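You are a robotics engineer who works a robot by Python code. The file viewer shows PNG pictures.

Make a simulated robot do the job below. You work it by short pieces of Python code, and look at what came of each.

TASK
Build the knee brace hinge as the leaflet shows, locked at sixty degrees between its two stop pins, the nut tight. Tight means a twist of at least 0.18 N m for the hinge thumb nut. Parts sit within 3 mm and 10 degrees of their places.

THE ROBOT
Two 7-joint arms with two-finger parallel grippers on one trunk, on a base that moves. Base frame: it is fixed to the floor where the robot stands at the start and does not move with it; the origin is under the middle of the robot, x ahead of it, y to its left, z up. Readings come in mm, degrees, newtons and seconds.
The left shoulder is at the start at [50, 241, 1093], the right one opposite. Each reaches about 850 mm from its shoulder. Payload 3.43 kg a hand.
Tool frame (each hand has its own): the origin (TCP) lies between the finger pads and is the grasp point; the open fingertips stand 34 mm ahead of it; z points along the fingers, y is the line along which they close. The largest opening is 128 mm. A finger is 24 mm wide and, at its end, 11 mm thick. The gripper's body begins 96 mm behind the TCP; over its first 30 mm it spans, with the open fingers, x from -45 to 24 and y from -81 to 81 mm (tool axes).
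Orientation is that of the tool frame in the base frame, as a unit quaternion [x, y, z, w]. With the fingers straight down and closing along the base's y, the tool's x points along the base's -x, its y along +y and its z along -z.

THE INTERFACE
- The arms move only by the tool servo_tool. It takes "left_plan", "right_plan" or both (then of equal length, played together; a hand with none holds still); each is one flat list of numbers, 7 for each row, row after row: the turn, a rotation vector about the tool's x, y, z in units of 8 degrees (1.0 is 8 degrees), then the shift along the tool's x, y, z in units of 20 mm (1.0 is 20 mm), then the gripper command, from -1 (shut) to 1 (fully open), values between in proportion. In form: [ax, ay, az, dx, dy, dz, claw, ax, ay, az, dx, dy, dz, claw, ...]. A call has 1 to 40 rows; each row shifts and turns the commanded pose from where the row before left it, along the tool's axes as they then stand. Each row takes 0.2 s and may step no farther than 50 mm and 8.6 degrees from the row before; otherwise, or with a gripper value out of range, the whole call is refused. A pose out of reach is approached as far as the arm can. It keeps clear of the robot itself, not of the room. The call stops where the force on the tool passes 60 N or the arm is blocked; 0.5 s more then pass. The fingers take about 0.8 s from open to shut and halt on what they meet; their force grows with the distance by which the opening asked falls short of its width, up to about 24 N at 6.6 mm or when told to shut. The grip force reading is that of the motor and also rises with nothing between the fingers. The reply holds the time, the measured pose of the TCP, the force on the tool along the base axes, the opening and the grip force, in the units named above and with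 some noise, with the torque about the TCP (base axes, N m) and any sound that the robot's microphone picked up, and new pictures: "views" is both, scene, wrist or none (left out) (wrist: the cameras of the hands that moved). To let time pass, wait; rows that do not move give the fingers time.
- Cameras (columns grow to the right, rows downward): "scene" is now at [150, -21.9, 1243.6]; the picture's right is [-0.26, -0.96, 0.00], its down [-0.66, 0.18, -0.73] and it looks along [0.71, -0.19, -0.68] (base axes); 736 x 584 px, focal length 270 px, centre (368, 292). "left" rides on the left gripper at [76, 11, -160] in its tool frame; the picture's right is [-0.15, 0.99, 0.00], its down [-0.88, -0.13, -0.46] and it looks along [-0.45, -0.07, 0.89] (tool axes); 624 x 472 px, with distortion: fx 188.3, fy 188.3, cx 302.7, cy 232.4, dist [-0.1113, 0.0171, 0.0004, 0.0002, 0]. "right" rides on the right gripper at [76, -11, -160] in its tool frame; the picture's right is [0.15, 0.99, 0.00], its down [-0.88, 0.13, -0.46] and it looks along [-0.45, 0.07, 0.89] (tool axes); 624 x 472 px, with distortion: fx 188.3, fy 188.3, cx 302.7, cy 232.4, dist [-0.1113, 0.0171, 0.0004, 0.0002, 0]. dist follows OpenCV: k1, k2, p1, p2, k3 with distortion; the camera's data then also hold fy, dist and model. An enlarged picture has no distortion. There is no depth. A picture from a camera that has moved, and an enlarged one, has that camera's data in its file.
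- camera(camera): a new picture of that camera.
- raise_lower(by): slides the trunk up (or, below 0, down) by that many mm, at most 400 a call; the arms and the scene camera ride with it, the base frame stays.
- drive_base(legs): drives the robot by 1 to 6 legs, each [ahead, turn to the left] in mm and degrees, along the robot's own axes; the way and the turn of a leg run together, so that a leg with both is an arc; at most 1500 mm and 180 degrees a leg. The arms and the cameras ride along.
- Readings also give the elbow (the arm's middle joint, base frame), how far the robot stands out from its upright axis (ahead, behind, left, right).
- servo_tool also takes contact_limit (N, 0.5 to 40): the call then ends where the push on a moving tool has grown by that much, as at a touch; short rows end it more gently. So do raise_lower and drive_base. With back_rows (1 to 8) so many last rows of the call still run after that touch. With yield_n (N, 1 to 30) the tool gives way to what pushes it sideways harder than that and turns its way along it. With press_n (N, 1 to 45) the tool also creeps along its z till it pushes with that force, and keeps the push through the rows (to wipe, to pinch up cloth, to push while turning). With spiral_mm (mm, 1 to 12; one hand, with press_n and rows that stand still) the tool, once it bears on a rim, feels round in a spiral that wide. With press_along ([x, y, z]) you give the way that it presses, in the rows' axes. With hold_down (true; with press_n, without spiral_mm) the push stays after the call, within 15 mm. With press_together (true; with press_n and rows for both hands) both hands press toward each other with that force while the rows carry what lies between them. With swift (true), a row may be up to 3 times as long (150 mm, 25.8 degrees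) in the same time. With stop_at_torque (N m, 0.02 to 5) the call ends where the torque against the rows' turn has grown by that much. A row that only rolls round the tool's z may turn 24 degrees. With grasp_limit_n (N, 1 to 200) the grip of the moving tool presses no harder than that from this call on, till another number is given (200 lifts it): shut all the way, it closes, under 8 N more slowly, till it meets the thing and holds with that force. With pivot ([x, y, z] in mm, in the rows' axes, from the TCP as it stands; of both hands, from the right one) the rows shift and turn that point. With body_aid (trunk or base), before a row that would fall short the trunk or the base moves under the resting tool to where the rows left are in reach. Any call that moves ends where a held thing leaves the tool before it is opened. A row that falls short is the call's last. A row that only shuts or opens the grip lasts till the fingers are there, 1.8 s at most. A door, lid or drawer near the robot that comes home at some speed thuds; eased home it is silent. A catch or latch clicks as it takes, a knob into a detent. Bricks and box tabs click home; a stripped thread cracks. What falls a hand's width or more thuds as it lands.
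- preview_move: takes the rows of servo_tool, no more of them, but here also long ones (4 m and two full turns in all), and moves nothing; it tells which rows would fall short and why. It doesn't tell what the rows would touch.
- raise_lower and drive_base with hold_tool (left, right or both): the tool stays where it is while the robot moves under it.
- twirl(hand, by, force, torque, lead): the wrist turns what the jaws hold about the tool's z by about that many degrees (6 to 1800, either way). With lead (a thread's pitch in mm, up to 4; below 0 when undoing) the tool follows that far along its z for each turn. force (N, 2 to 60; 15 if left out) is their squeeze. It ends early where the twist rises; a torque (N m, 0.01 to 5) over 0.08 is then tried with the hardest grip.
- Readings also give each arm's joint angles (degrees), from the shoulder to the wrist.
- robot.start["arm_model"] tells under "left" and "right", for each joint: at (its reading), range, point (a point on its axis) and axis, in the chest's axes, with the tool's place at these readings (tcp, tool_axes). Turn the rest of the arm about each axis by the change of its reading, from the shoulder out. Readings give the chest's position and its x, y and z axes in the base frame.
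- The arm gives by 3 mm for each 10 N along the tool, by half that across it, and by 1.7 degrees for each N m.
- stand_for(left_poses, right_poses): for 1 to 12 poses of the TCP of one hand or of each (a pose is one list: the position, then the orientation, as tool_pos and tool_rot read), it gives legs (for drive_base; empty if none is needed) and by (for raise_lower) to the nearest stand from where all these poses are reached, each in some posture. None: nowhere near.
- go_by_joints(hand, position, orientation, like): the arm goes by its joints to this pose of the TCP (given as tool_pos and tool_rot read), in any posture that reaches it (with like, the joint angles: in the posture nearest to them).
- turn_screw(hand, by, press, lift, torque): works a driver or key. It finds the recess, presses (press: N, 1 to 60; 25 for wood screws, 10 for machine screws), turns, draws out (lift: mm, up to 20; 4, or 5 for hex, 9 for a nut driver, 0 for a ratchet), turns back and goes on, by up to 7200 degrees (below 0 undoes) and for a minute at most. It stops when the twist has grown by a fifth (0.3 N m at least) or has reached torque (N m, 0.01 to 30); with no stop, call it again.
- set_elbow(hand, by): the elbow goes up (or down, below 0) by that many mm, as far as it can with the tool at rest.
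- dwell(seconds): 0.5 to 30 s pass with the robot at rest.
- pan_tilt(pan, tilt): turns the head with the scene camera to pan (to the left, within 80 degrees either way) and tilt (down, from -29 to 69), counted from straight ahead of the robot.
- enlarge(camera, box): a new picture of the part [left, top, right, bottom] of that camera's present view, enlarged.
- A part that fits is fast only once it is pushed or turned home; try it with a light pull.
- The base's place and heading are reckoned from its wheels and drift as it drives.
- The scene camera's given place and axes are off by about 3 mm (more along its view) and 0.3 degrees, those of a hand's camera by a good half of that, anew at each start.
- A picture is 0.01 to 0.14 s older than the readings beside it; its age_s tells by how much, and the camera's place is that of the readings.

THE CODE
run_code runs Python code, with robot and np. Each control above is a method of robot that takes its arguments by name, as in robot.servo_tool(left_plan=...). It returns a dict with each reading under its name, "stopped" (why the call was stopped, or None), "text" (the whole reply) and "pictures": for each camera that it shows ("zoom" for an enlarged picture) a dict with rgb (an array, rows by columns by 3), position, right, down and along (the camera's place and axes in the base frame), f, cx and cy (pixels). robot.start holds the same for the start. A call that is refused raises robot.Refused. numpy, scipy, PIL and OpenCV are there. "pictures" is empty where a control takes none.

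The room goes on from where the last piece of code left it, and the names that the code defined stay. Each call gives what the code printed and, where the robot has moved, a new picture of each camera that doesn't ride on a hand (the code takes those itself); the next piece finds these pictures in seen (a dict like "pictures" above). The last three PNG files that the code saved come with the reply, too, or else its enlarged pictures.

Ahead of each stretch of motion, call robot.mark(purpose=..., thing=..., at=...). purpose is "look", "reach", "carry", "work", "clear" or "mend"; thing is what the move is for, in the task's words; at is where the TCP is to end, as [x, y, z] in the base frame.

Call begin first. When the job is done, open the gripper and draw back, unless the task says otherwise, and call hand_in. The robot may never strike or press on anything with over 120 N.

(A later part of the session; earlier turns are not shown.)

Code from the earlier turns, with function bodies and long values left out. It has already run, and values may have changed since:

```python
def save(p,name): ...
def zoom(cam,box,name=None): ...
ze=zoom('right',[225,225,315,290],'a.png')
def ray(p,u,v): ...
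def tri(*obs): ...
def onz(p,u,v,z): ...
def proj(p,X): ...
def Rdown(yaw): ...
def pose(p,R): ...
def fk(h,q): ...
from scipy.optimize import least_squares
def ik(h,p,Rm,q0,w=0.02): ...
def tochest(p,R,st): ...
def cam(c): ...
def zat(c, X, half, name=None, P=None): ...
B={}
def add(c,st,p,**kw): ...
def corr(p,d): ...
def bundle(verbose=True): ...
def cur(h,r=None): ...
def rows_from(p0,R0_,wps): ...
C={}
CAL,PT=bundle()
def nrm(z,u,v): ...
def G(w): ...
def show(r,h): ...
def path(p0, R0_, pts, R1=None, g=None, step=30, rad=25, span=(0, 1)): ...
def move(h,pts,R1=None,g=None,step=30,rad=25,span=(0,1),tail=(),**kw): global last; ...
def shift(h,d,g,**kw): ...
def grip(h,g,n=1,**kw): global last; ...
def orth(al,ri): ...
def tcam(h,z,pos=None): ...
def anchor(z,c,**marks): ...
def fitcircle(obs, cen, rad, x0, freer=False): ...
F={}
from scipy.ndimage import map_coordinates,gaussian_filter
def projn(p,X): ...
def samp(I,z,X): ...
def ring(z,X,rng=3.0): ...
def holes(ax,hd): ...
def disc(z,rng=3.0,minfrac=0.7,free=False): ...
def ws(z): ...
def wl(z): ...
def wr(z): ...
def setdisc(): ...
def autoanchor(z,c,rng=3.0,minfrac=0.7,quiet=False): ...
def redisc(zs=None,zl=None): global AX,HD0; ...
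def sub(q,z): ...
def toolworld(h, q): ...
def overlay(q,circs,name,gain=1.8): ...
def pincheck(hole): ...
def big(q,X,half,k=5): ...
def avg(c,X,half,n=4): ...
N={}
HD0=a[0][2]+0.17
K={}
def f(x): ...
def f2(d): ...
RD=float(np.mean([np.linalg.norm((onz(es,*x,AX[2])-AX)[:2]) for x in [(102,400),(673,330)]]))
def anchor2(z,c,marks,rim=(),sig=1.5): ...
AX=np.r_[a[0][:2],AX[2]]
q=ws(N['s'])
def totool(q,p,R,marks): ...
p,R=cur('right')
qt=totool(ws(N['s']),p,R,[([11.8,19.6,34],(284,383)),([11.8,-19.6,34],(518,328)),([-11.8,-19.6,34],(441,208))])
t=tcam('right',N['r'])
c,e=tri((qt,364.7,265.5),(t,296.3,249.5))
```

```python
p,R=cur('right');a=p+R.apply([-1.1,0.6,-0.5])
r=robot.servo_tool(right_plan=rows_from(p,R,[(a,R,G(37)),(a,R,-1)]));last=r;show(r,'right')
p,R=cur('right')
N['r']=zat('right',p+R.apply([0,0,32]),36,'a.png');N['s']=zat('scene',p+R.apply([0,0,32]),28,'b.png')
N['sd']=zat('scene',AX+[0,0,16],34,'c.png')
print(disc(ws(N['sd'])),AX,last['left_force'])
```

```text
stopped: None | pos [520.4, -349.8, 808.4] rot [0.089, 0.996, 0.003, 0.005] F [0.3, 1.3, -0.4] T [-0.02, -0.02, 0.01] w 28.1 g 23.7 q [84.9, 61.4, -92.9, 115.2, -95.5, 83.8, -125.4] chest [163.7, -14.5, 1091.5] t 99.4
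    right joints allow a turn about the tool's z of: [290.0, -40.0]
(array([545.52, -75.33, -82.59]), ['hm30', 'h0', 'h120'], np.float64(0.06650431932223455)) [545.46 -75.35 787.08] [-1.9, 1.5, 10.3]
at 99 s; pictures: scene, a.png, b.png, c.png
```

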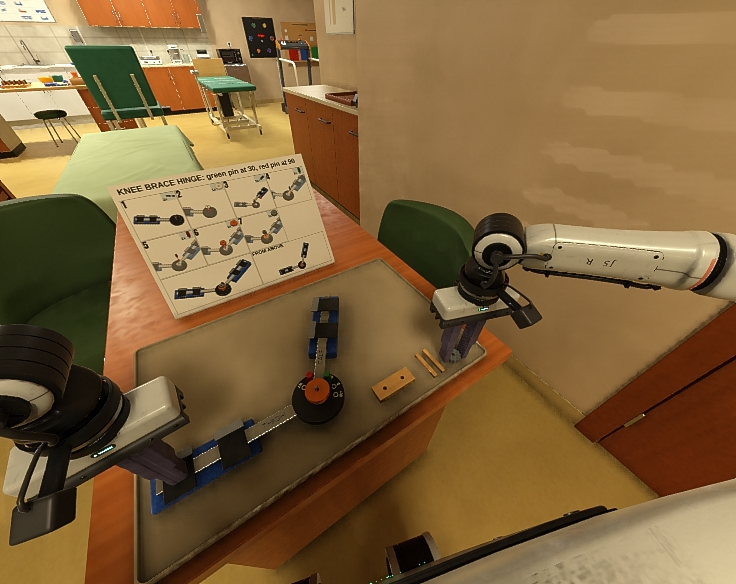

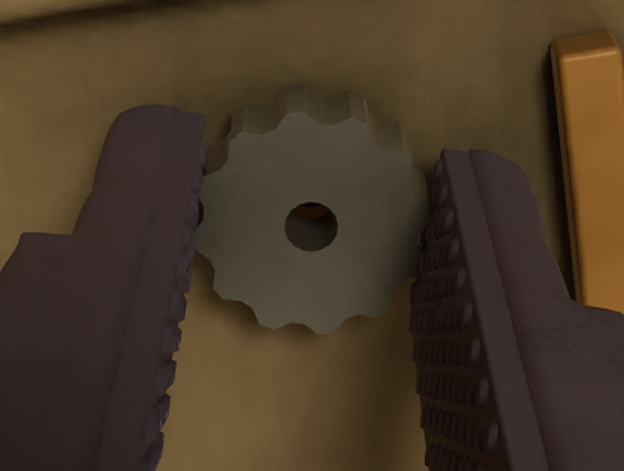

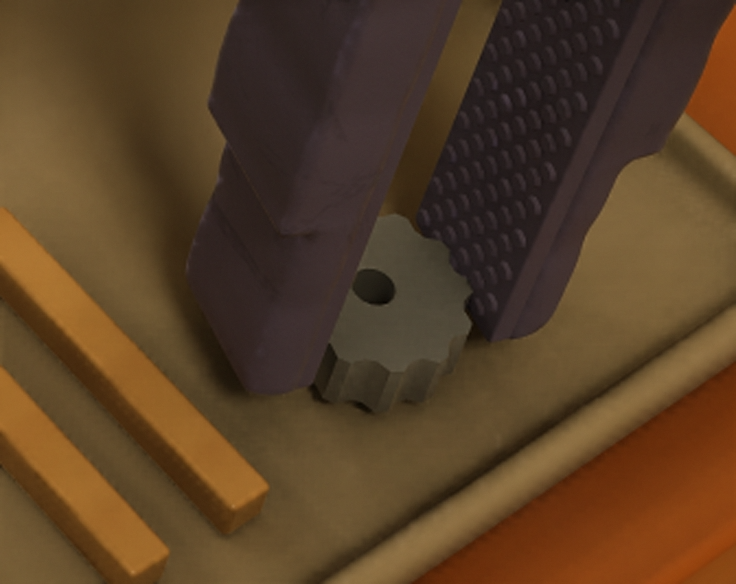

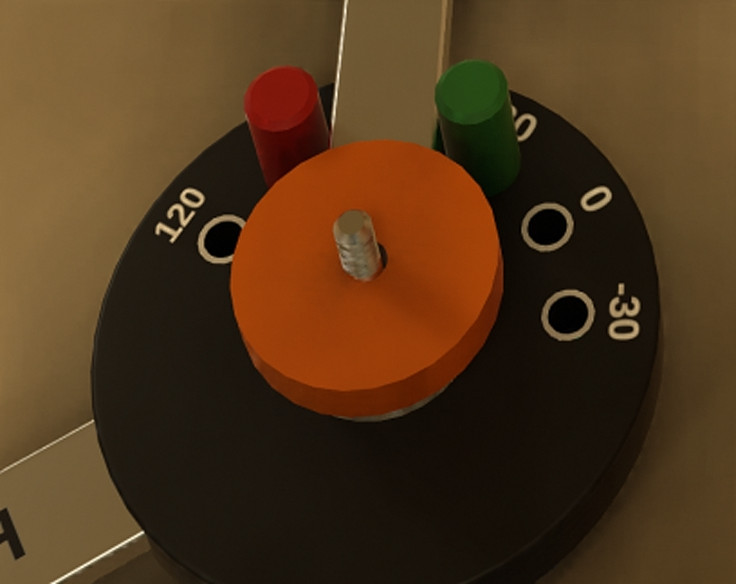

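```python
NUTT=onz(tcam('right',N['r']),311.3,226.5,28.6);print(NUTT)
Rt=Rdown(7.5);tp=AX+[2.2,-1.1,0]-Rt.apply([NUTT[0],NUTT[1],0])
robot.mark(purpose='carry',thing='thumb nut',at=[float(tp[0]),float(tp[1]),857])
p,R=cur('right')
w=path(p,R,[[p[0],p[1],872],[tp[0],tp[1],882],[tp[0],tp[1],870]],Rt,-1,step=34,rad=25,span=(0.2,0.9))
w+=[(w[-1][0]+[0,0,-z],Rt,-1) for z in (2,3,3.5)]
r=robot.servo_tool(right_plan=rows_from(p,R,w));last=r;show(r,'right');print(r['left_force'])
p,R=cur('right')
N['r']=zat('right',p+R.apply([0,0,52]),50,'a.png');N['s']=zat('scene',AX+[0,0,24],36,'b.png');N['l']=zat('left',AX+[0,0,30],38,'c.png')
```

```text
[ 1.14 -0.04 28.6 ]
stopped: None | pos [548.2, -76.0, 867.2] rot [-0.065, 0.998, -0.002, -0.001] F [-0.5, 0.5, 0.1] T [0.0, -0.02, 0.0] w 28.1 g 23.7 q [91.5, 13.6, -88.9, 100.9, -88.1, 91.3, -109.7] chest [164.2, -12.6, 1087.3] t 103.2
    right joints allow a turn about the tool's z of: [280.0, -60.0]
[-0.6, 1.3, 9.7]
at 103 s; pictures: scene, a.png, b.png, c.png
```

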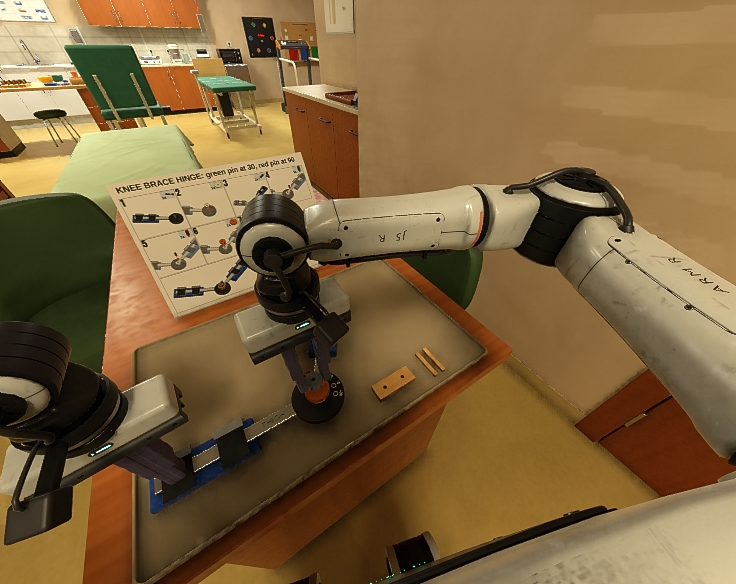

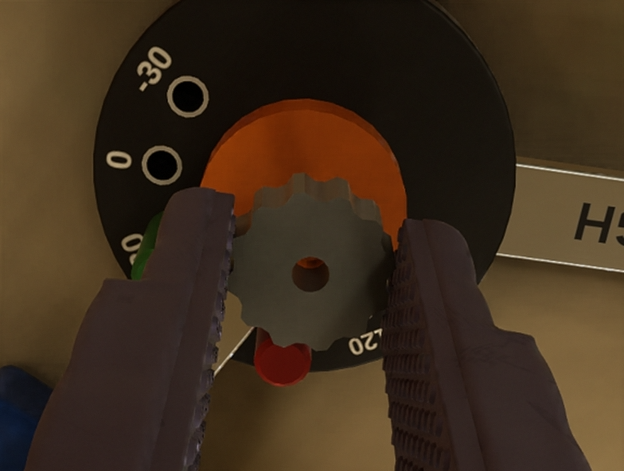

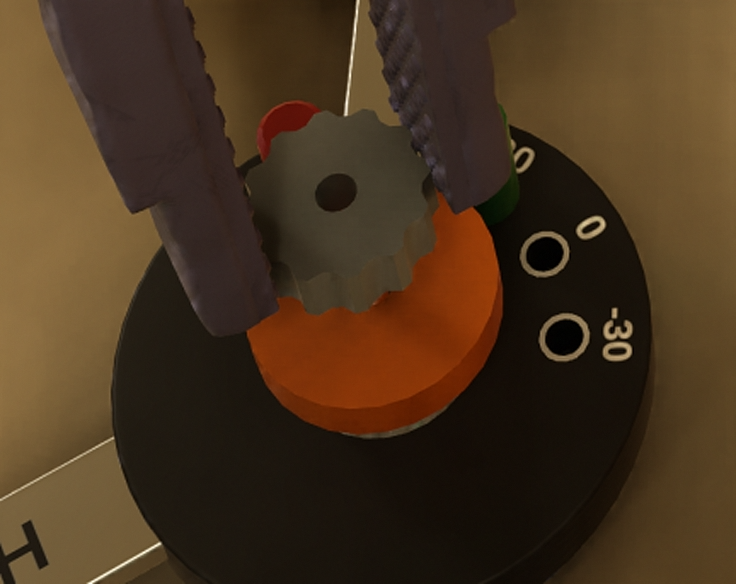

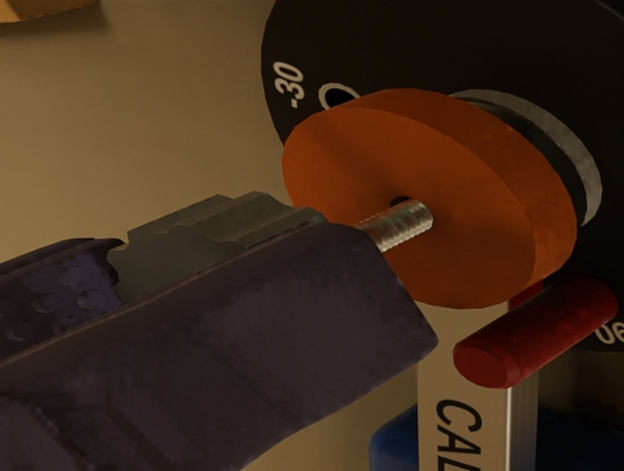

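```python
def rimpts(q,angs,rng=2.0):
    I=gaussian_filter(q['rgb'].astype(float).mean(2),0.8);out=[]
    for a in angs:
        u=np.array([np.cos(np.radians(a)),np.sin(np.radians(a)),0]);rs=np.arange(RD-rng,RD+rng,0.03)
        pr=samp(I,q,AX+np.outer(rs,u));g=np.gradient(gaussian_filter(pr,3));i=np.argmax(g)
        if pr[-1]-pr[0]>15: out.append(tuple(proj(q,AX+rs[i]*u)))
    return out
q=autoanchor(F['sd'],'scene',quiet=True);rr=[np.linalg.norm((onz(q,u,v,AX[2])-AX)[:2]) for u,v in rimpts(q,[-80,-60,-30,0,30,60,80])];print(np.round(rr,2))
RD=float(np.mean(rr))
def anchor3(z,c,angs):
    q=autoanchor(z,c,quiet=True);marks={}
    for n,X in holes(AX,HD0).items():
        cc,fr=ring(q,X,1.5)
        if fr>0.7: marks[n]=proj(q,cc)
    return anchor2(z,c,marks,rimpts(q,angs),sig=2)
def nutcheck():
    p,R=cur('right')
    er=anchor3(zat('right',p+R.apply([0,0,52]),50),'right',[-85,-75,-65,75,85,95])
    es=anchor3(zat('scene',AX+[0,0,24],36),'scene',[-85,-70,-55,70,80,88])
    pw,Rw=toolworld('right',er);top=pw+Rw@NUTT;print('nut top',top-AX,'axis',Rw[:,2].round(3).tolist(),'meas-read',pw-p)
    cs=[(top,3.3,(0,255,255)),(top,15.1,(255,255,0)),(top-[0,0,12],15.1,(255,0,255))]
    overlay(sub(er,zat('right',p+R.apply([0,0,34]),24)),cs,'a.png');overlay(sub(es,zat('scene',top-[0,0,8],18)),cs,'b.png')
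    return top-AX,er,es
d,er,es=nutcheck()
print(tri((er,310.5,274),(es,336,192.3))[0]-AX,onz(tcam('right',N['r']),310.5,274,28.6))
```

```text
[45.4  45.36 45.26 45.39 45.38 45.55 45.62]
right shift [-0.21  1.17 -0.18] res [-0.01 -0.02 -0.02 -0.    0.07  0.05 -0.07 -0.02 -0.    0.02]
scene shift [ 0.58 -0.14 -0.96] res [ 0.03 -0.01 -0.03  0.04  0.05  0.   -0.05 -0.04 -0.01  0.08]
nut top [-0.61  1.18 52.14] axis [-0.003, 0.003, -1.0] meas-read [-2.14  1.93  0.61]
[-0.48  1.17 51.78] [ 1.17 -0.1  28.6 ]
at 103 s; pictures: a.png, b.png
```

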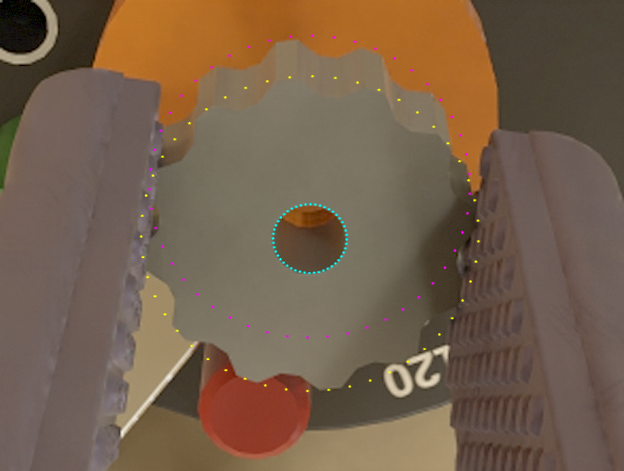

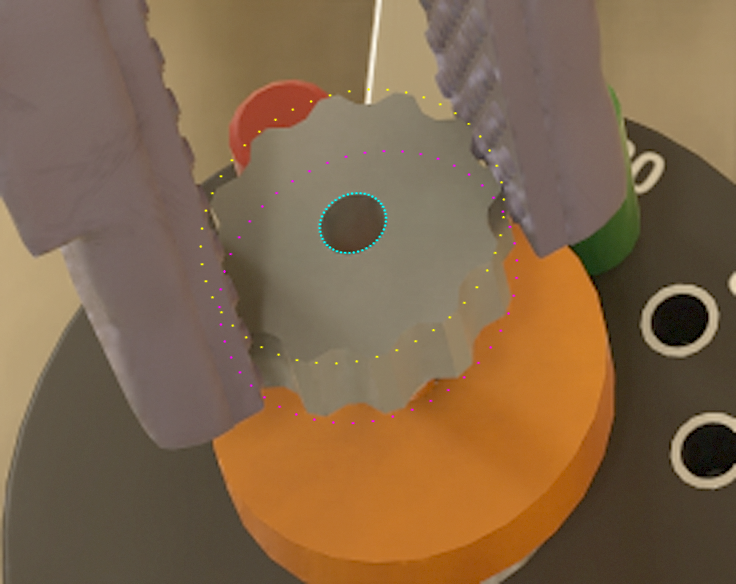

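```python
r=shift('right',[0.6,-1.0,-6.0],-1,step=2.5)
d,er,es=nutcheck()
```

```text
stopped: None | pos [548.6, -76.3, 861.3] rot [-0.065, 0.998, -0.001, -0.001] F [0.1, 0.6, 0.5] T [-0.01, -0.02, 0.01] w 28.1 g 24.1 q [91.0, 13.9, -89.4, 101.1, -88.8, 90.7, -109.9] chest [164.2, -12.6, 1087.3] t 104.4
    right joints allow a turn about the tool's z of: [280.0, -60.0]
right shift [ 0.17  1.81 -0.05] res [-0.03 -0.02 -0.04  0.01  0.04  0.07 -0.03  0.01 -0.04  0.02]
scene shift [ 0.51 -0.06 -0.82] res [ 0.06 -0.04  0.    0.02  0.08  0.01 -0.01 -0.03 -0.01  0.05]
nut top [-0.37 -0.41 46.3 ] axis [-0.001, 0.004, -1.0] meas-read [-2.35  0.63  0.68]
at 104 s; pictures: scene, a.png, b.png
```

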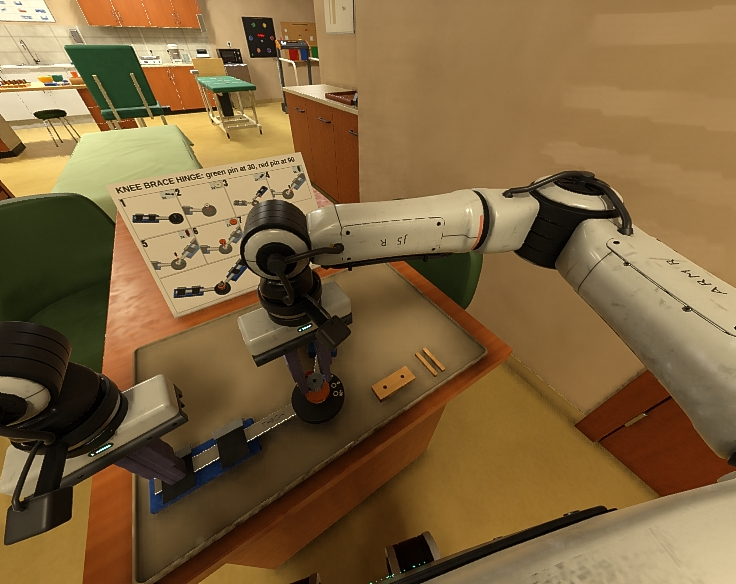

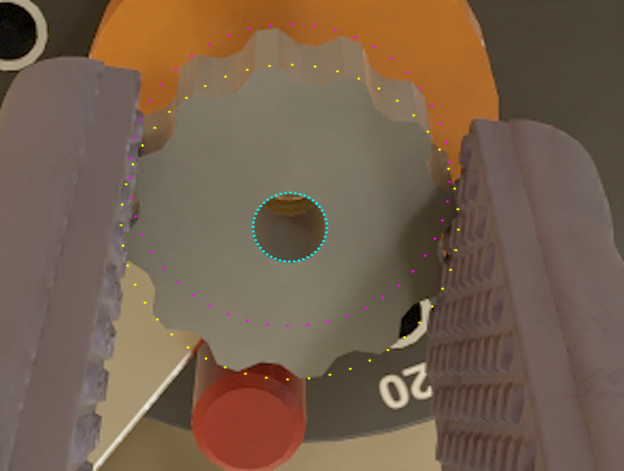

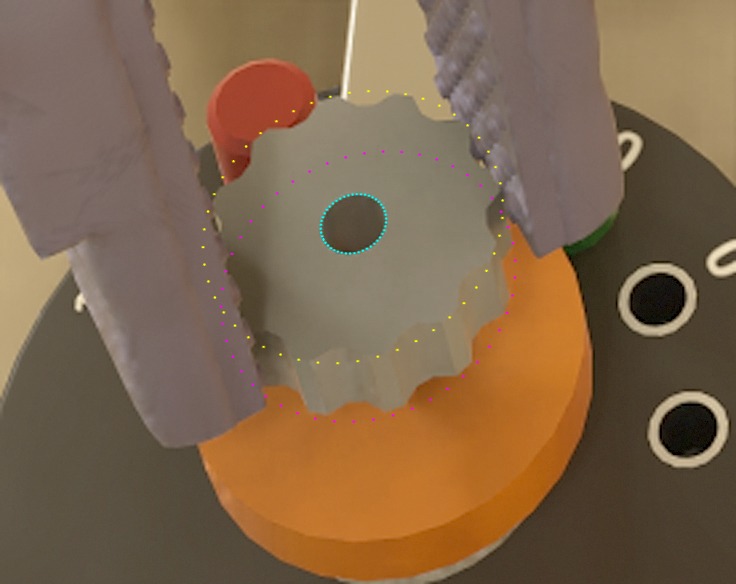

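```python
p,R=cur('right');a=p+[0.25,0.25,-0.5]
w=[(a+[0,0,-z],R,-1) for z in (0.5,1.5,2.5,3.5,4.5,5.5,6.5,7.5,8.5,9.5,10.5,11.5,12.5)]
r=robot.servo_tool(right_plan=rows_from(p,R,w),contact_limit=3.5);last=r;show(r,'right')
d,er,es=nutcheck();N['l']=zat('left',AX+[0,0,30],38,'c.png')
```

```text
stopped: stopped in row 11 (right hand): the force on the tool changed by as much as was asked; the commanded pose now lies on the row's line, as far along as the tool got | pos [549.5, -76.3, 853.7] rot [-0.064, 0.998, -0.001, -0.001] F [1.0, 1.5, -0.9] T [-0.03, -0.04, -0.03] w 28.1 g 24.1 q [90.3, 13.8, -90.0, 101.0, -89.7, 90.1, -109.9] chest [164.3, -12.6, 1087.3] t 107.0
    right joints allow a turn about the tool's z of: [280.0, -60.0]
    stopped in row 11 (right hand): the force on the tool changed by as much as was asked; the commanded pose now lies on the row's line, as far along as the tool got
right shift [ 0.33  1.52 -1.3 ] res [-0.01 -0.03  0.    0.02  0.05  0.04 -0.06 -0.   -0.    0.02]
scene shift [ 0.45 -0.14 -1.01] res [ 0.03 -0.01 -0.01  0.01  0.07 -0.   -0.02 -0.02  0.    0.04]
nut top [ 0.37  0.02 38.53] axis [-0.003, 0.004, -1.0] meas-read [-2.46  1.05  0.5 ]
at 107 s; pictures: scene, a.png, b.png, c.png
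```

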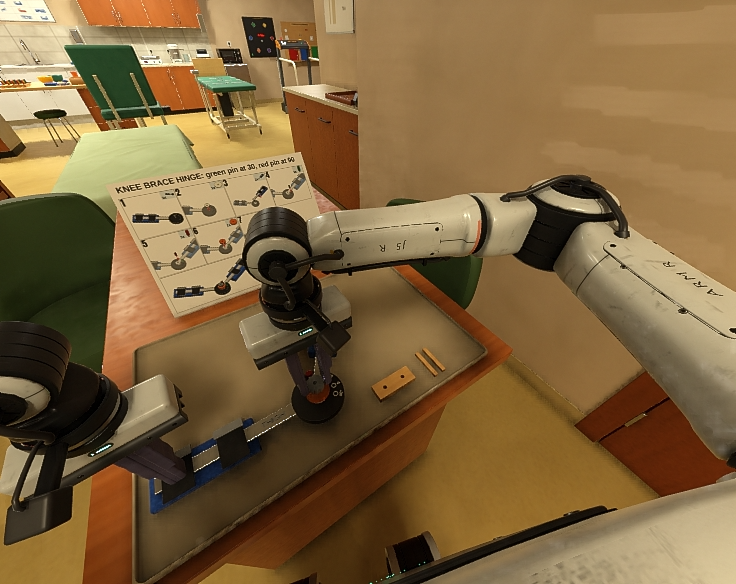

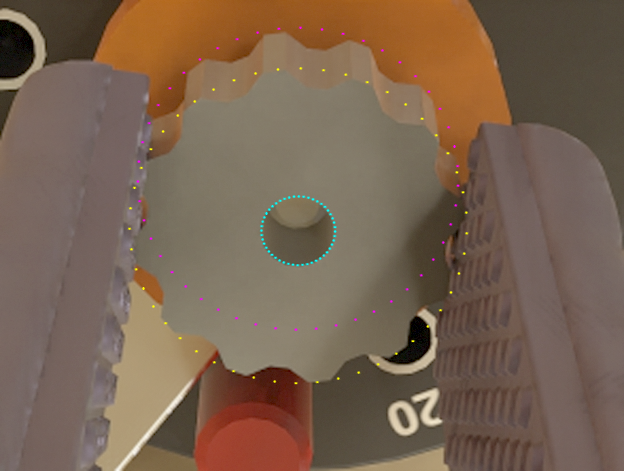

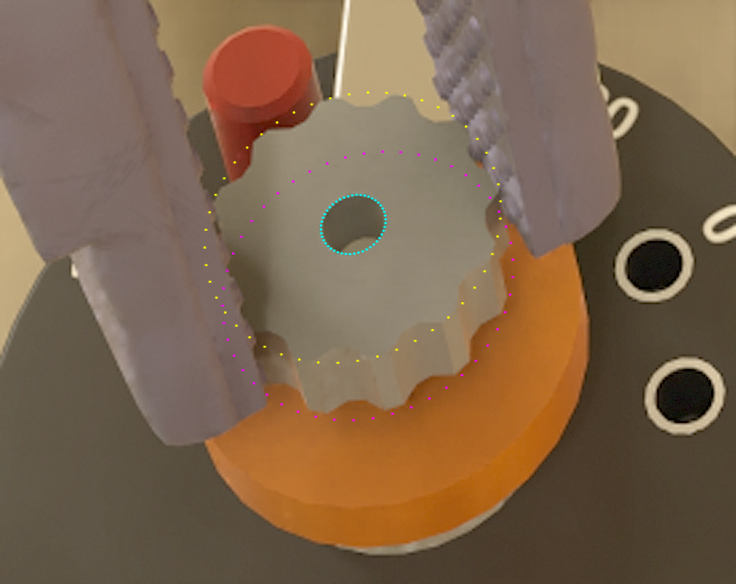

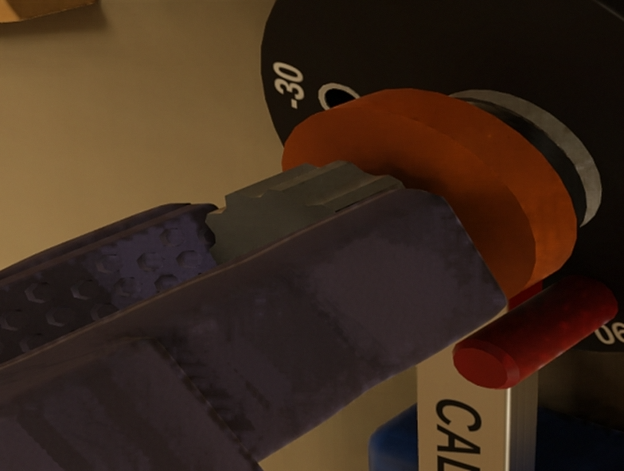

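```python
robot.mark(purpose='work',thing='thumb nut',at=[548,-76.3,846.5])
row=[0,0,20/8,0,0,0,-1]
plan=[0,0,0,0,0,0,-1]*2+row*12+[0,0,0,0,0,0,-1]*2
try:
    r=robot.servo_tool(right_plan=plan,press_n=4,pivot=[1.15,-0.05,34],stop_at_torque=0.15)
except robot.Refused as ex:
    print('refused',ex)
    plan=[0,0,0,0,0,0,-1]*2+[0,0,1.0,0,0,0,-1]*30+[0,0,0,0,0,0,-1]*2
    r=robot.servo_tool(right_plan=plan,press_n=4,pivot=[1.15,-0.05,34],stop_at_torque=0.15)
last=r;show(r,'right');print(r['left_force'])
p,R=cur('right')
N['r']=zat('right',p+R.apply([0,0,42]),52,'a.png');N['s']=zat('scene',AX+[0,0,24],36,'b.png');N['l']=zat('left',AX+[0,0,30],38,'c.png')
```

```text
stopped: None | pos [548.4, -75.3, 853.0] rot [0.898, -0.44, 0.0, -0.003] F [4.6, 0.8, 3.0] T [-0.03, -0.11, 0.0] w 27.9 g 23.8 q [89.0, 14.2, -88.9, 101.8, -90.9, 90.7, 130.1] chest [164.3, -12.5, 1087.3] t 110.5
    left_mean force: [-1.31, 0.58, 10.02]
    right_mean force: [3.21, 0.35, 3.79]
    right joints allow a turn about the tool's z of: [40.0, -300.0]
[-1.0, 1.0, 10.0]
at 110 s; pictures: scene, a.png, b.png, c.png
```

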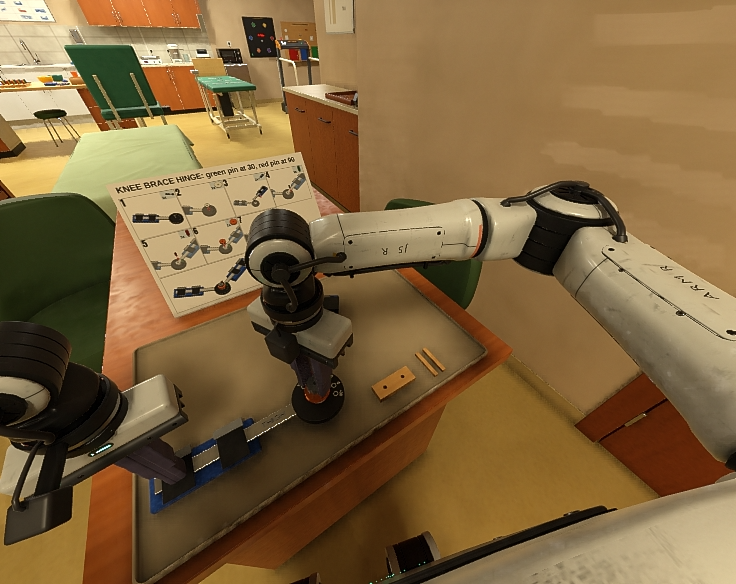

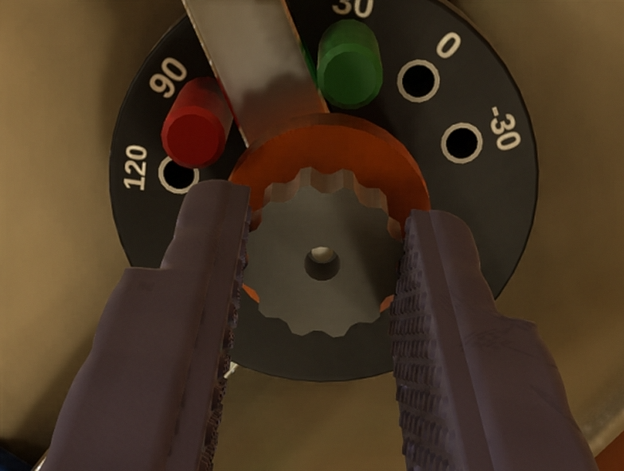

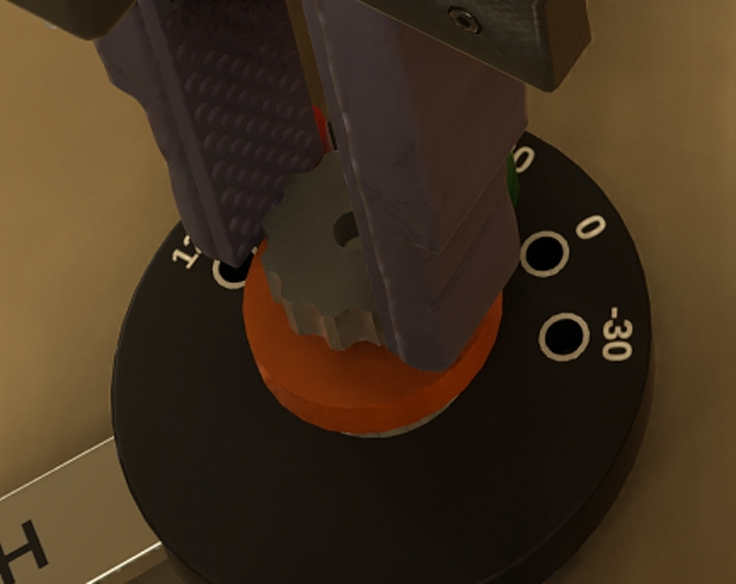

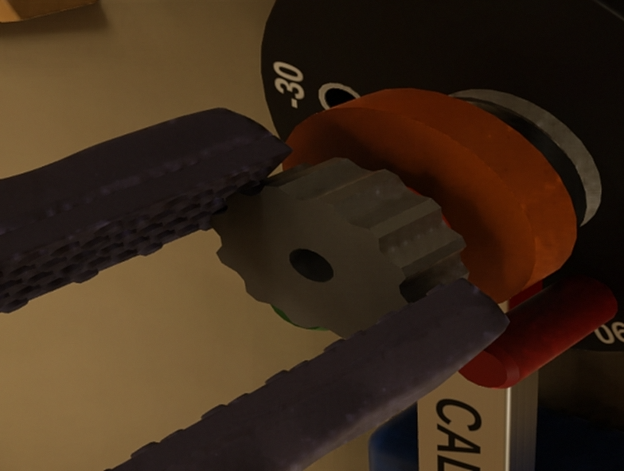

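```python
el0=anchor2(K['l'],'left',dict(bolt=(301.5,272),gtop=(246,335),rtop=(441.5,401)),sig=3)
def heightL(z,uv,rtop):
    q=anchor2(z,'left',dict(rtop=rtop),sig=0.7) if False else sub(el0,z)
    dd=np.array(rtop)-proj(q,PT['rtop'])-(np.array([441.5,401])-proj(el0,PT['rtop']))
    o,d=ray(q,*(np.array(uv)-dd));t=-((o-AX)[:2]@d[:2])/(d[:2]@d[:2]);return o+t*d-AX
print('nut top',heightL(N['l'],(311.5,265),(480,367.5)))
c=onz(tcam('right',N['r']),322,264,28.6);print(c)
p,R=cur('right')
r=grip('right',G(37),n=1)
p2,R2=cur('right');N['r']=zat('right',p2+R2.apply([0,0,32]),36,'a.png')
```

```text
left shift [-1.37  0.74  1.19] res [ 0.26 -0.24 -0.09  0.11 -0.17  0.13]
nut top [ 0.15  0.08 38.34]
[ 0.95 -0.09 28.6 ]
stopped: None | pos [545.6, -76.5, 853.6] rot [0.898, -0.44, 0.0, -0.003] F [-0.6, 0.3, -0.4] T [-0.03, 0.02, 0.01] w 37.0 g 0.0 q [89.1, 14.2, -88.9, 101.9, -90.9, 90.7, 130.2] chest [164.2, -12.6, 1087.3] t 112.2
    left_mean force: [-0.67, 0.86, 9.76]
    right_mean force: [1.24, 0.56, -0.26]
    right joints allow a turn about the tool's z of: [40.0, -300.0]
at 112 s; pictures: scene, a.png
```

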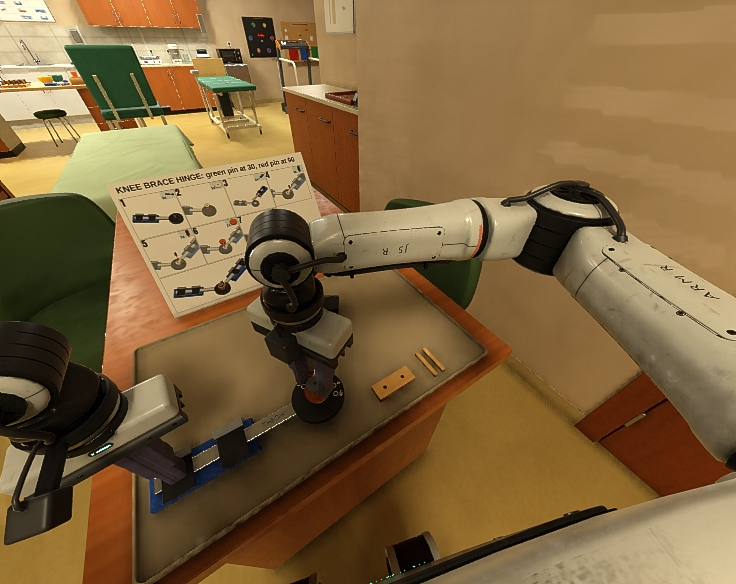

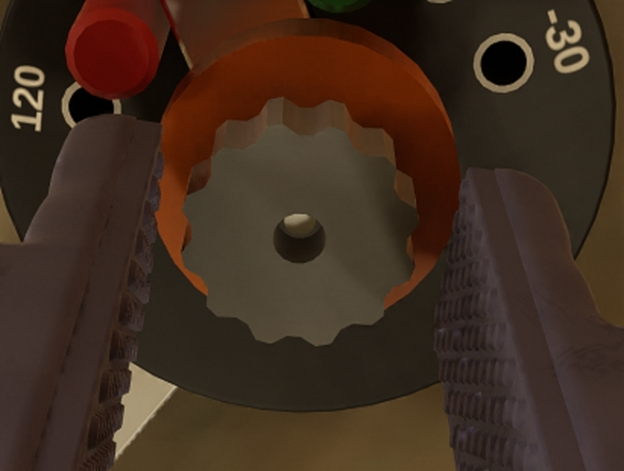

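```python
c=onz(tcam('right',N['r']),299.5,238.5,29.2);print(c,R2.apply([c[0],c[1],0]))
g=G(37)
plan=[0,0,-1,c[0]*.9/20,c[1]*.9/20,0,g]+[0,0,-2.9,0,0,0,g]*10+[0,0,0,0,0,0,g]
r=robot.servo_tool(right_plan=plan);last=r;show(r,'right')
p,R=cur('right');N['r']=zat('right',p+R.apply([0,0,32]),36,'a.png');N['s']=zat('scene',AX+[0,0,30],26,'b.png');N['l']=zat('left',AX+[0,0,30],38,'c.png')
er=anchor3(zat('right',p+R.apply([0,0,45]),52),'right',[-85,-75,-65,75,85,95,110,-100]);pw,Rw=toolworld('right',er);print('tip centre',pw+Rw@[0,0,34]-AX)
```

```text
[ 1.1  -0.61 29.2 ] [ 1.16 -0.5   0.  ]
stopped: None | pos [546.9, -77.5, 851.5] rot [-0.067, 0.998, 0.0, -0.002] F [0.0, 0.0, 0.2] T [-0.03, -0.02, 0.0] w 37.0 g 0.0 q [89.0, 13.8, -89.1, 101.2, -90.7, 90.9, -110.0] chest [164.2, -12.6, 1087.3] t 115.2
    right joints allow a turn about the tool's z of: [280.0, -60.0]
right shift [-0.05  0.69 -1.72] res [-0.01 -0.07  0.02  0.04 -0.12 -0.02  0.05  0.12]
tip centre [-0.01  0.56 30.44]
at 115 s; pictures: scene, a.png, b.png, c.png
```

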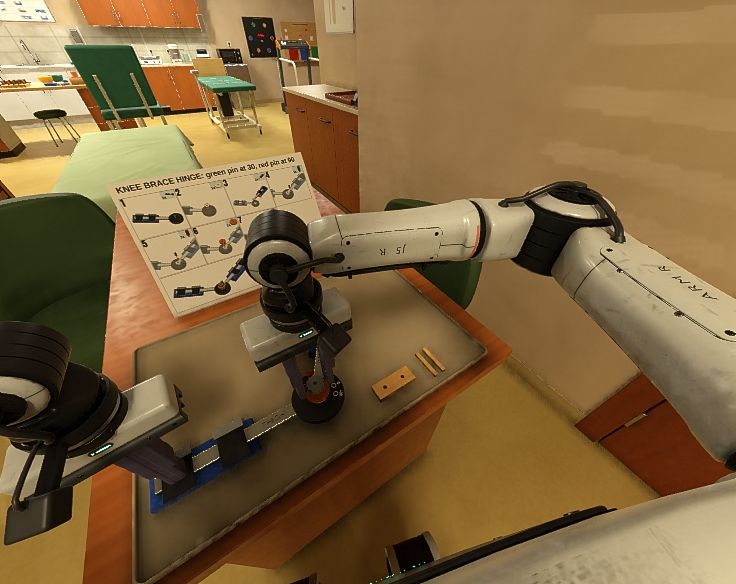

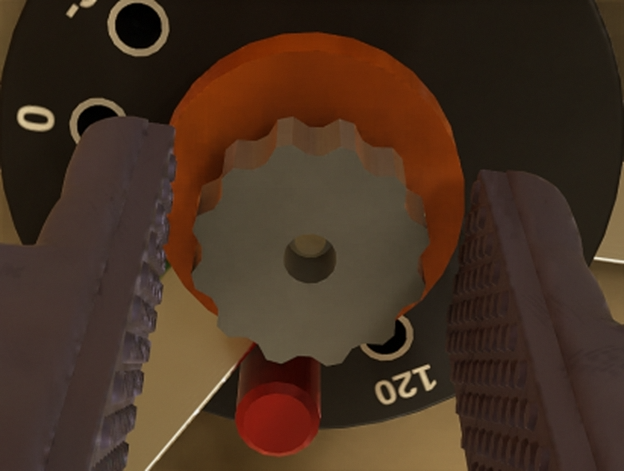

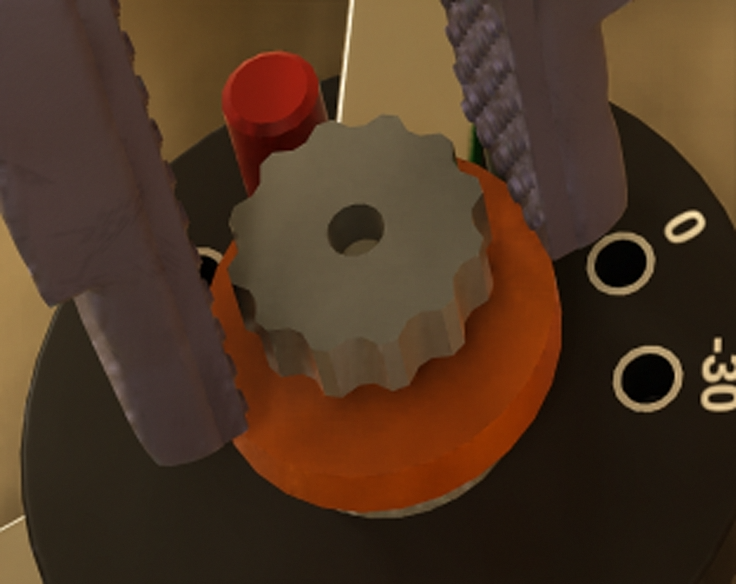

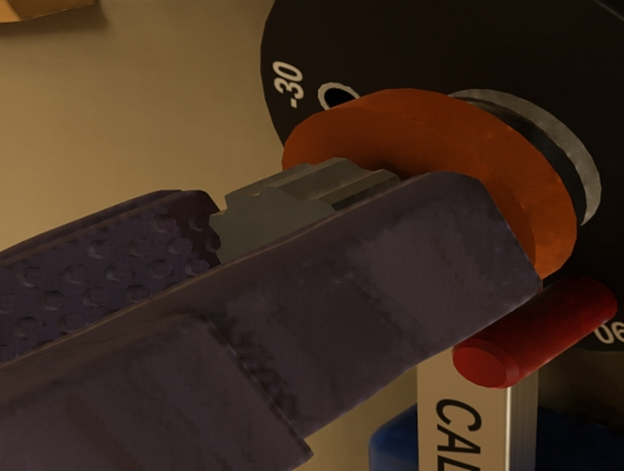

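```python
r=robot.twirl(hand='right',by=1800,force=15,lead=0.5);last=r;show(r,'right');print(r['left_force'])
p,R=cur('right');N['r']=zat('right',p+R.apply([0,0,38]),46,'a.png');N['s']=zat('scene',AX+[0,0,26],30,'b.png');N['l']=zat('left',AX+[0,0,30],38,'c.png')
```

```text
stopped: it turns too hard, or the strokes slip, at about 0.38 N m | pos [546.8, -78.1, 849.2] rot [0.196, 0.981, 0.002, 0.002] F [0.2, -0.2, -0.6] T [0.0, 0.01, -0.02] w 44.6 g 0.1 q [86.8, 14.3, -87.1, 102.1, -92.9, 92.4, -79.4] chest [164.2, -12.6, 1087.3] t 176.4
    left_mean force: [-0.19, 0.15, 10.01]
    right_mean force: [0.66, 0.08, -0.28]
    fingers rolled: 1230.0
    strokes: 11
    stopped: it turns too hard, or the strokes slip, at about 0.38 N m
[-0.3, 0.1, 10.2]
at 176 s; pictures: scene, a.png, b.png, c.png
```

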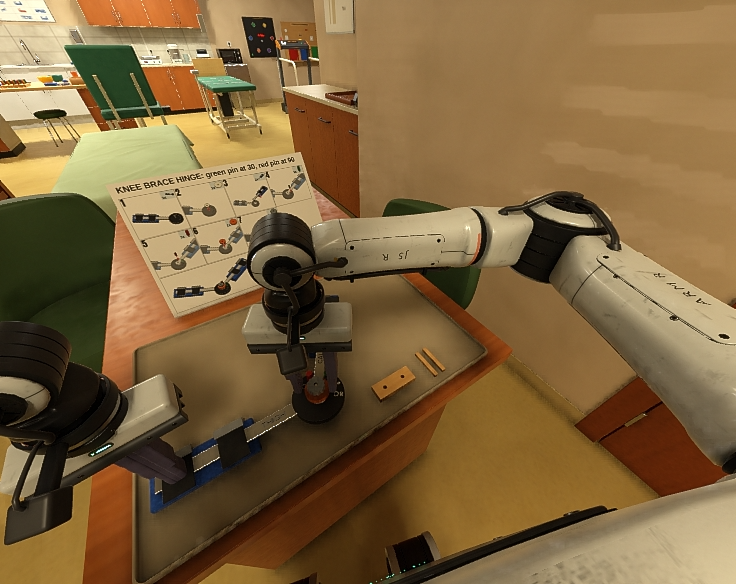

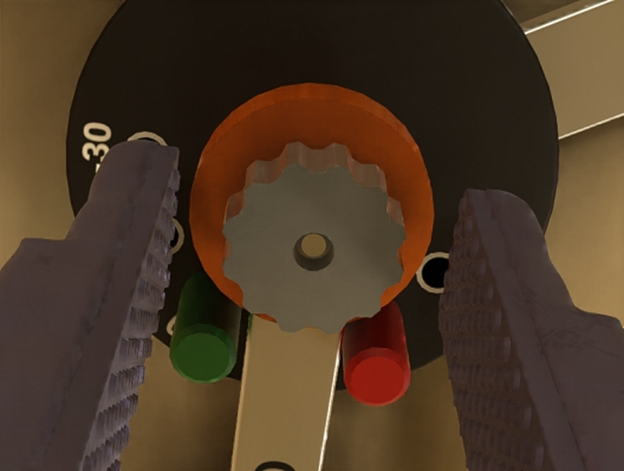

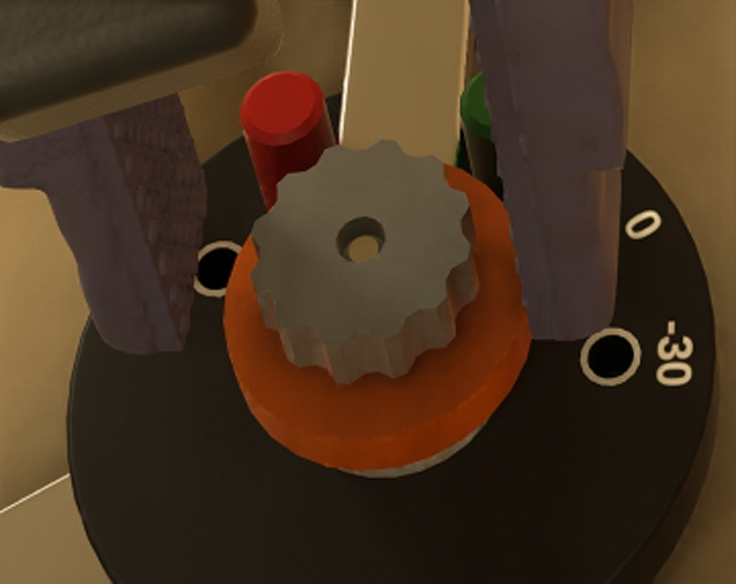

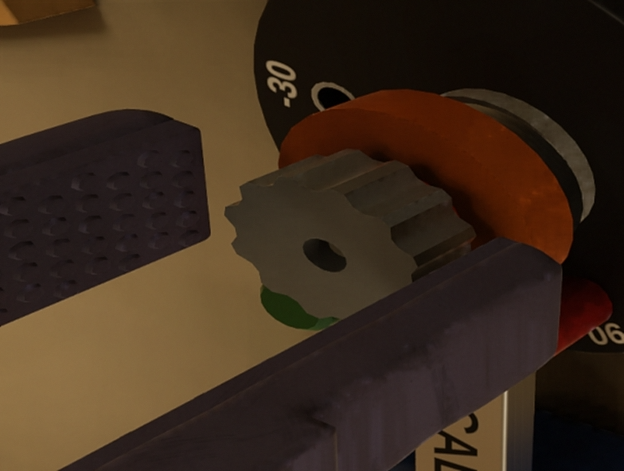

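```python
print(last['text'])
zs=zat('scene',AX+[0,0,10],40)
print(disc(ws(zs),minfrac=0.55),AX,HD0)
a=disc(ws(zs),minfrac=0.55);AXo=AX.copy();AX=np.r_[a[0][:2],AX[2]];HD0=a[0][2]+0.17;setdisc()
es=ws(N['s'])
PT['rtop']=onz(es,282,102.5,AX[2]+25);print('red',PT['rtop']-PT['h90'])
def onaxis(q,uv,C=None):
    C=AX if C is None else C
    o,d=ray(q,*uv);t=-((o-C)[:2]@d[:2])/(d[:2]@d[:2]);return o+t*d-C
print('scene',onaxis(es,(360.5,239.5)))
el=anchor2(N['l'],'left',dict(hm30=(333,100.5)),rim=[(254,60),(262,15)],sig=1.5)
print('left',onaxis(el,(325,255)),tri((es,360.5,239.5),(el,325,255))[0]-AX)
# the nut as it lay on the tray: its height over the tray
ql=corr(B['l_parts'],CAL['left']);qs=corr(B['s_parts'],CAL['scene']);qr=corr(ze,CAL['right']);qr['position']=qr['position']+[-1.6,-2.3,0]
print('block foot',tri((qs,120,561),(ql,526,53.5),(qr,544,140)))
print('rail foot',tri((qs,482.5,392),(ql,268,168),(qr,235,104)))
T=PT['nut'];cs=[(T,15.1,(255,255,0)),(T-[0,0,11],15.1,(255,0,255))]
overlay(big(corr(C['l_tip'],CAL['left']),T-[0,0,8],150,2),cs,'a.png');overlay(big(ql,T-[0,0,8],90,4),cs,'b.png')
```

```text
clock: 176.4
left_tool_pos: [518.6, 140.5, 819.5]
left_tool_rot: [-0.103, 0.995, -0.004, 0.001]
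left_force: [-0.3, 0.1, 10.2]
left_mean force: [-0.19, 0.15, 10.01]
left_still pressing with: 10
left_ft_torque: [0.02, -0.02, -0.04]
left_width: 0.0
left_grip_force: 18.7
left_joint angles: [91.3, 58.6, -98.9, 133.7, -94.9, 83.6, -83.2]
left_elbow: [473.6, 437.9, 1089.6]
right_tool_pos: [546.8, -78.1, 849.2]
right_tool_rot: [0.196, 0.981, 0.002, 0.002]
right_force: [0.2, -0.2, -0.6]
right_mean force: [0.66, 0.08, -0.28]
right_ft_torque: [0.0, 0.01, -0.02]
right_width: 44.6
right_grip_force: 0.1
right_joint angles: [86.8, 14.3, -87.1, 102.1, -92.9, 92.4, -79.4]
right_elbow: [464.1, -363.9, 1072.9]
trunk travel left (down, up): [-259.0, 142.0]
robot x, y, heading: [164.6, -14.4, -10.0]
stands out: [434.0, 280.0, 556.0, 348.0]
chest position: [164.2, -12.6, 1087.3]
chest axes: [[0.9858, -0.1679, 0.0006], [0.1679, 0.9858, 0.0003], [-0.0006, -0.0002, 1.0]]
head pan, tilt: [-15.3, 42.8]
fingers rolled: 1230.0
strokes: 11
stopped: it turns too hard, or the strokes slip, at about 0.38 N m
(array([544.53, -75.81, -82.32]), ['hm30'], np.float64(0.0)) [545.46 -75.35 787.08] -82.32458769500445
red [ 0.84 -0.53 25.  ]
scene [ 0.01  0.09 35.66]
left shift [-2.19  2.87  2.47] res [ 0.52  0.08 -0.39 -0.39]
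left [ 0.73  0.36 35.66] [ 0.58  0.08 35.3 ]
block foot (array([ 494.3 , -175.55,  762.03]), array([2.28, 1.58, 2.2 ]))
rail foot (array([ 496.61, -299.52,  756.82]), array([4.42, 3.45, 5.51]))
at 176 s; pictures: a.png, b.png
```

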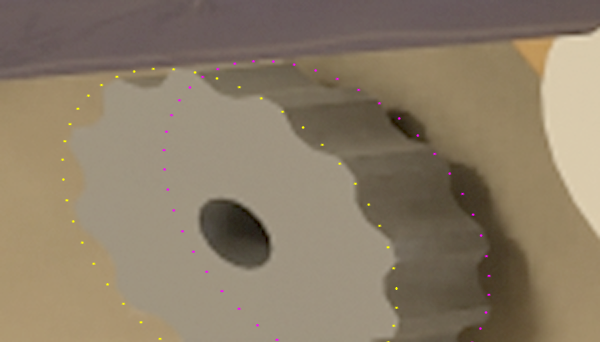

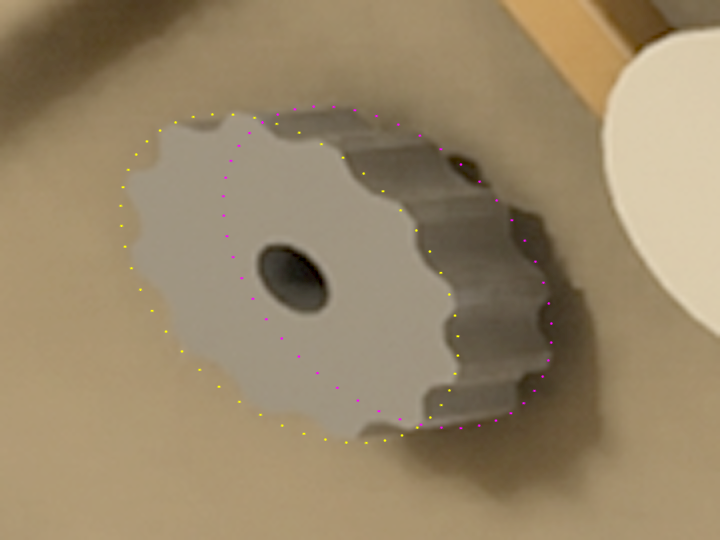

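```python
c=onz(tcam('right',N['r']),314,252,27.3);print(c)
before=zat('scene',AX+[0,0,30],20,'a.png')
r=robot.servo_tool(right_plan=[0,0,0,c[0]*.6/20,c[1]*.6/20,0,G(36),0,0,0,0,0,0,-1,0,0,0,0,0,0,-1]);last=r;show(r,'right')
r=robot.servo_tool(right_plan=[0,0,0.5/8,0,0,0,-1]*30,stop_at_torque=0.26);last=r;show(r,'right')
p,R=cur('right');N['r2']=zat('right',p+R.apply([0,0,38]),46,'c.png');after=zat('scene',AX+[0,0,30],20,'b.png')
```

```text
[-0.04  0.14 27.3 ]
stopped: None | pos [548.0, -77.4, 849.4] rot [0.196, 0.981, 0.002, 0.003] F [0.2, -1.1, 1.7] T [-0.03, 0.0, 0.02] w 27.7 g 24.0 q [86.8, 14.2, -87.1, 102.0, -92.9, 92.5, -79.6] chest [164.2, -12.7, 1087.3] t 177.6
    left_mean force: [0.07, 0.83, 10.15]
    right_mean force: [0.74, -0.66, 2.03]
    right joints allow a turn about the tool's z of: [250.0, -90.0]
stopped: stopped in row 4 (right hand): the torque grew by the amount asked; the commanded pose is now the measured one | pos [547.8, -77.3, 849.4] rot [0.203, 0.979, 0.002, 0.004] F [1.6, -0.2, 0.0] T [0.02, 0.06, -0.06] w 27.7 g 23.6 q [86.8, 14.2, -87.1, 102.2, -93.1, 92.5, -78.4] chest [164.3, -12.6, 1087.3] t 178.9
    right joints allow a turn about the tool's z of: [250.0, -90.0]
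    stopped in row 4 (right hand): the torque grew by the amount asked; the commanded pose is now the measured one
at 179 s; pictures: scene, a.png, c.png, b.png
```

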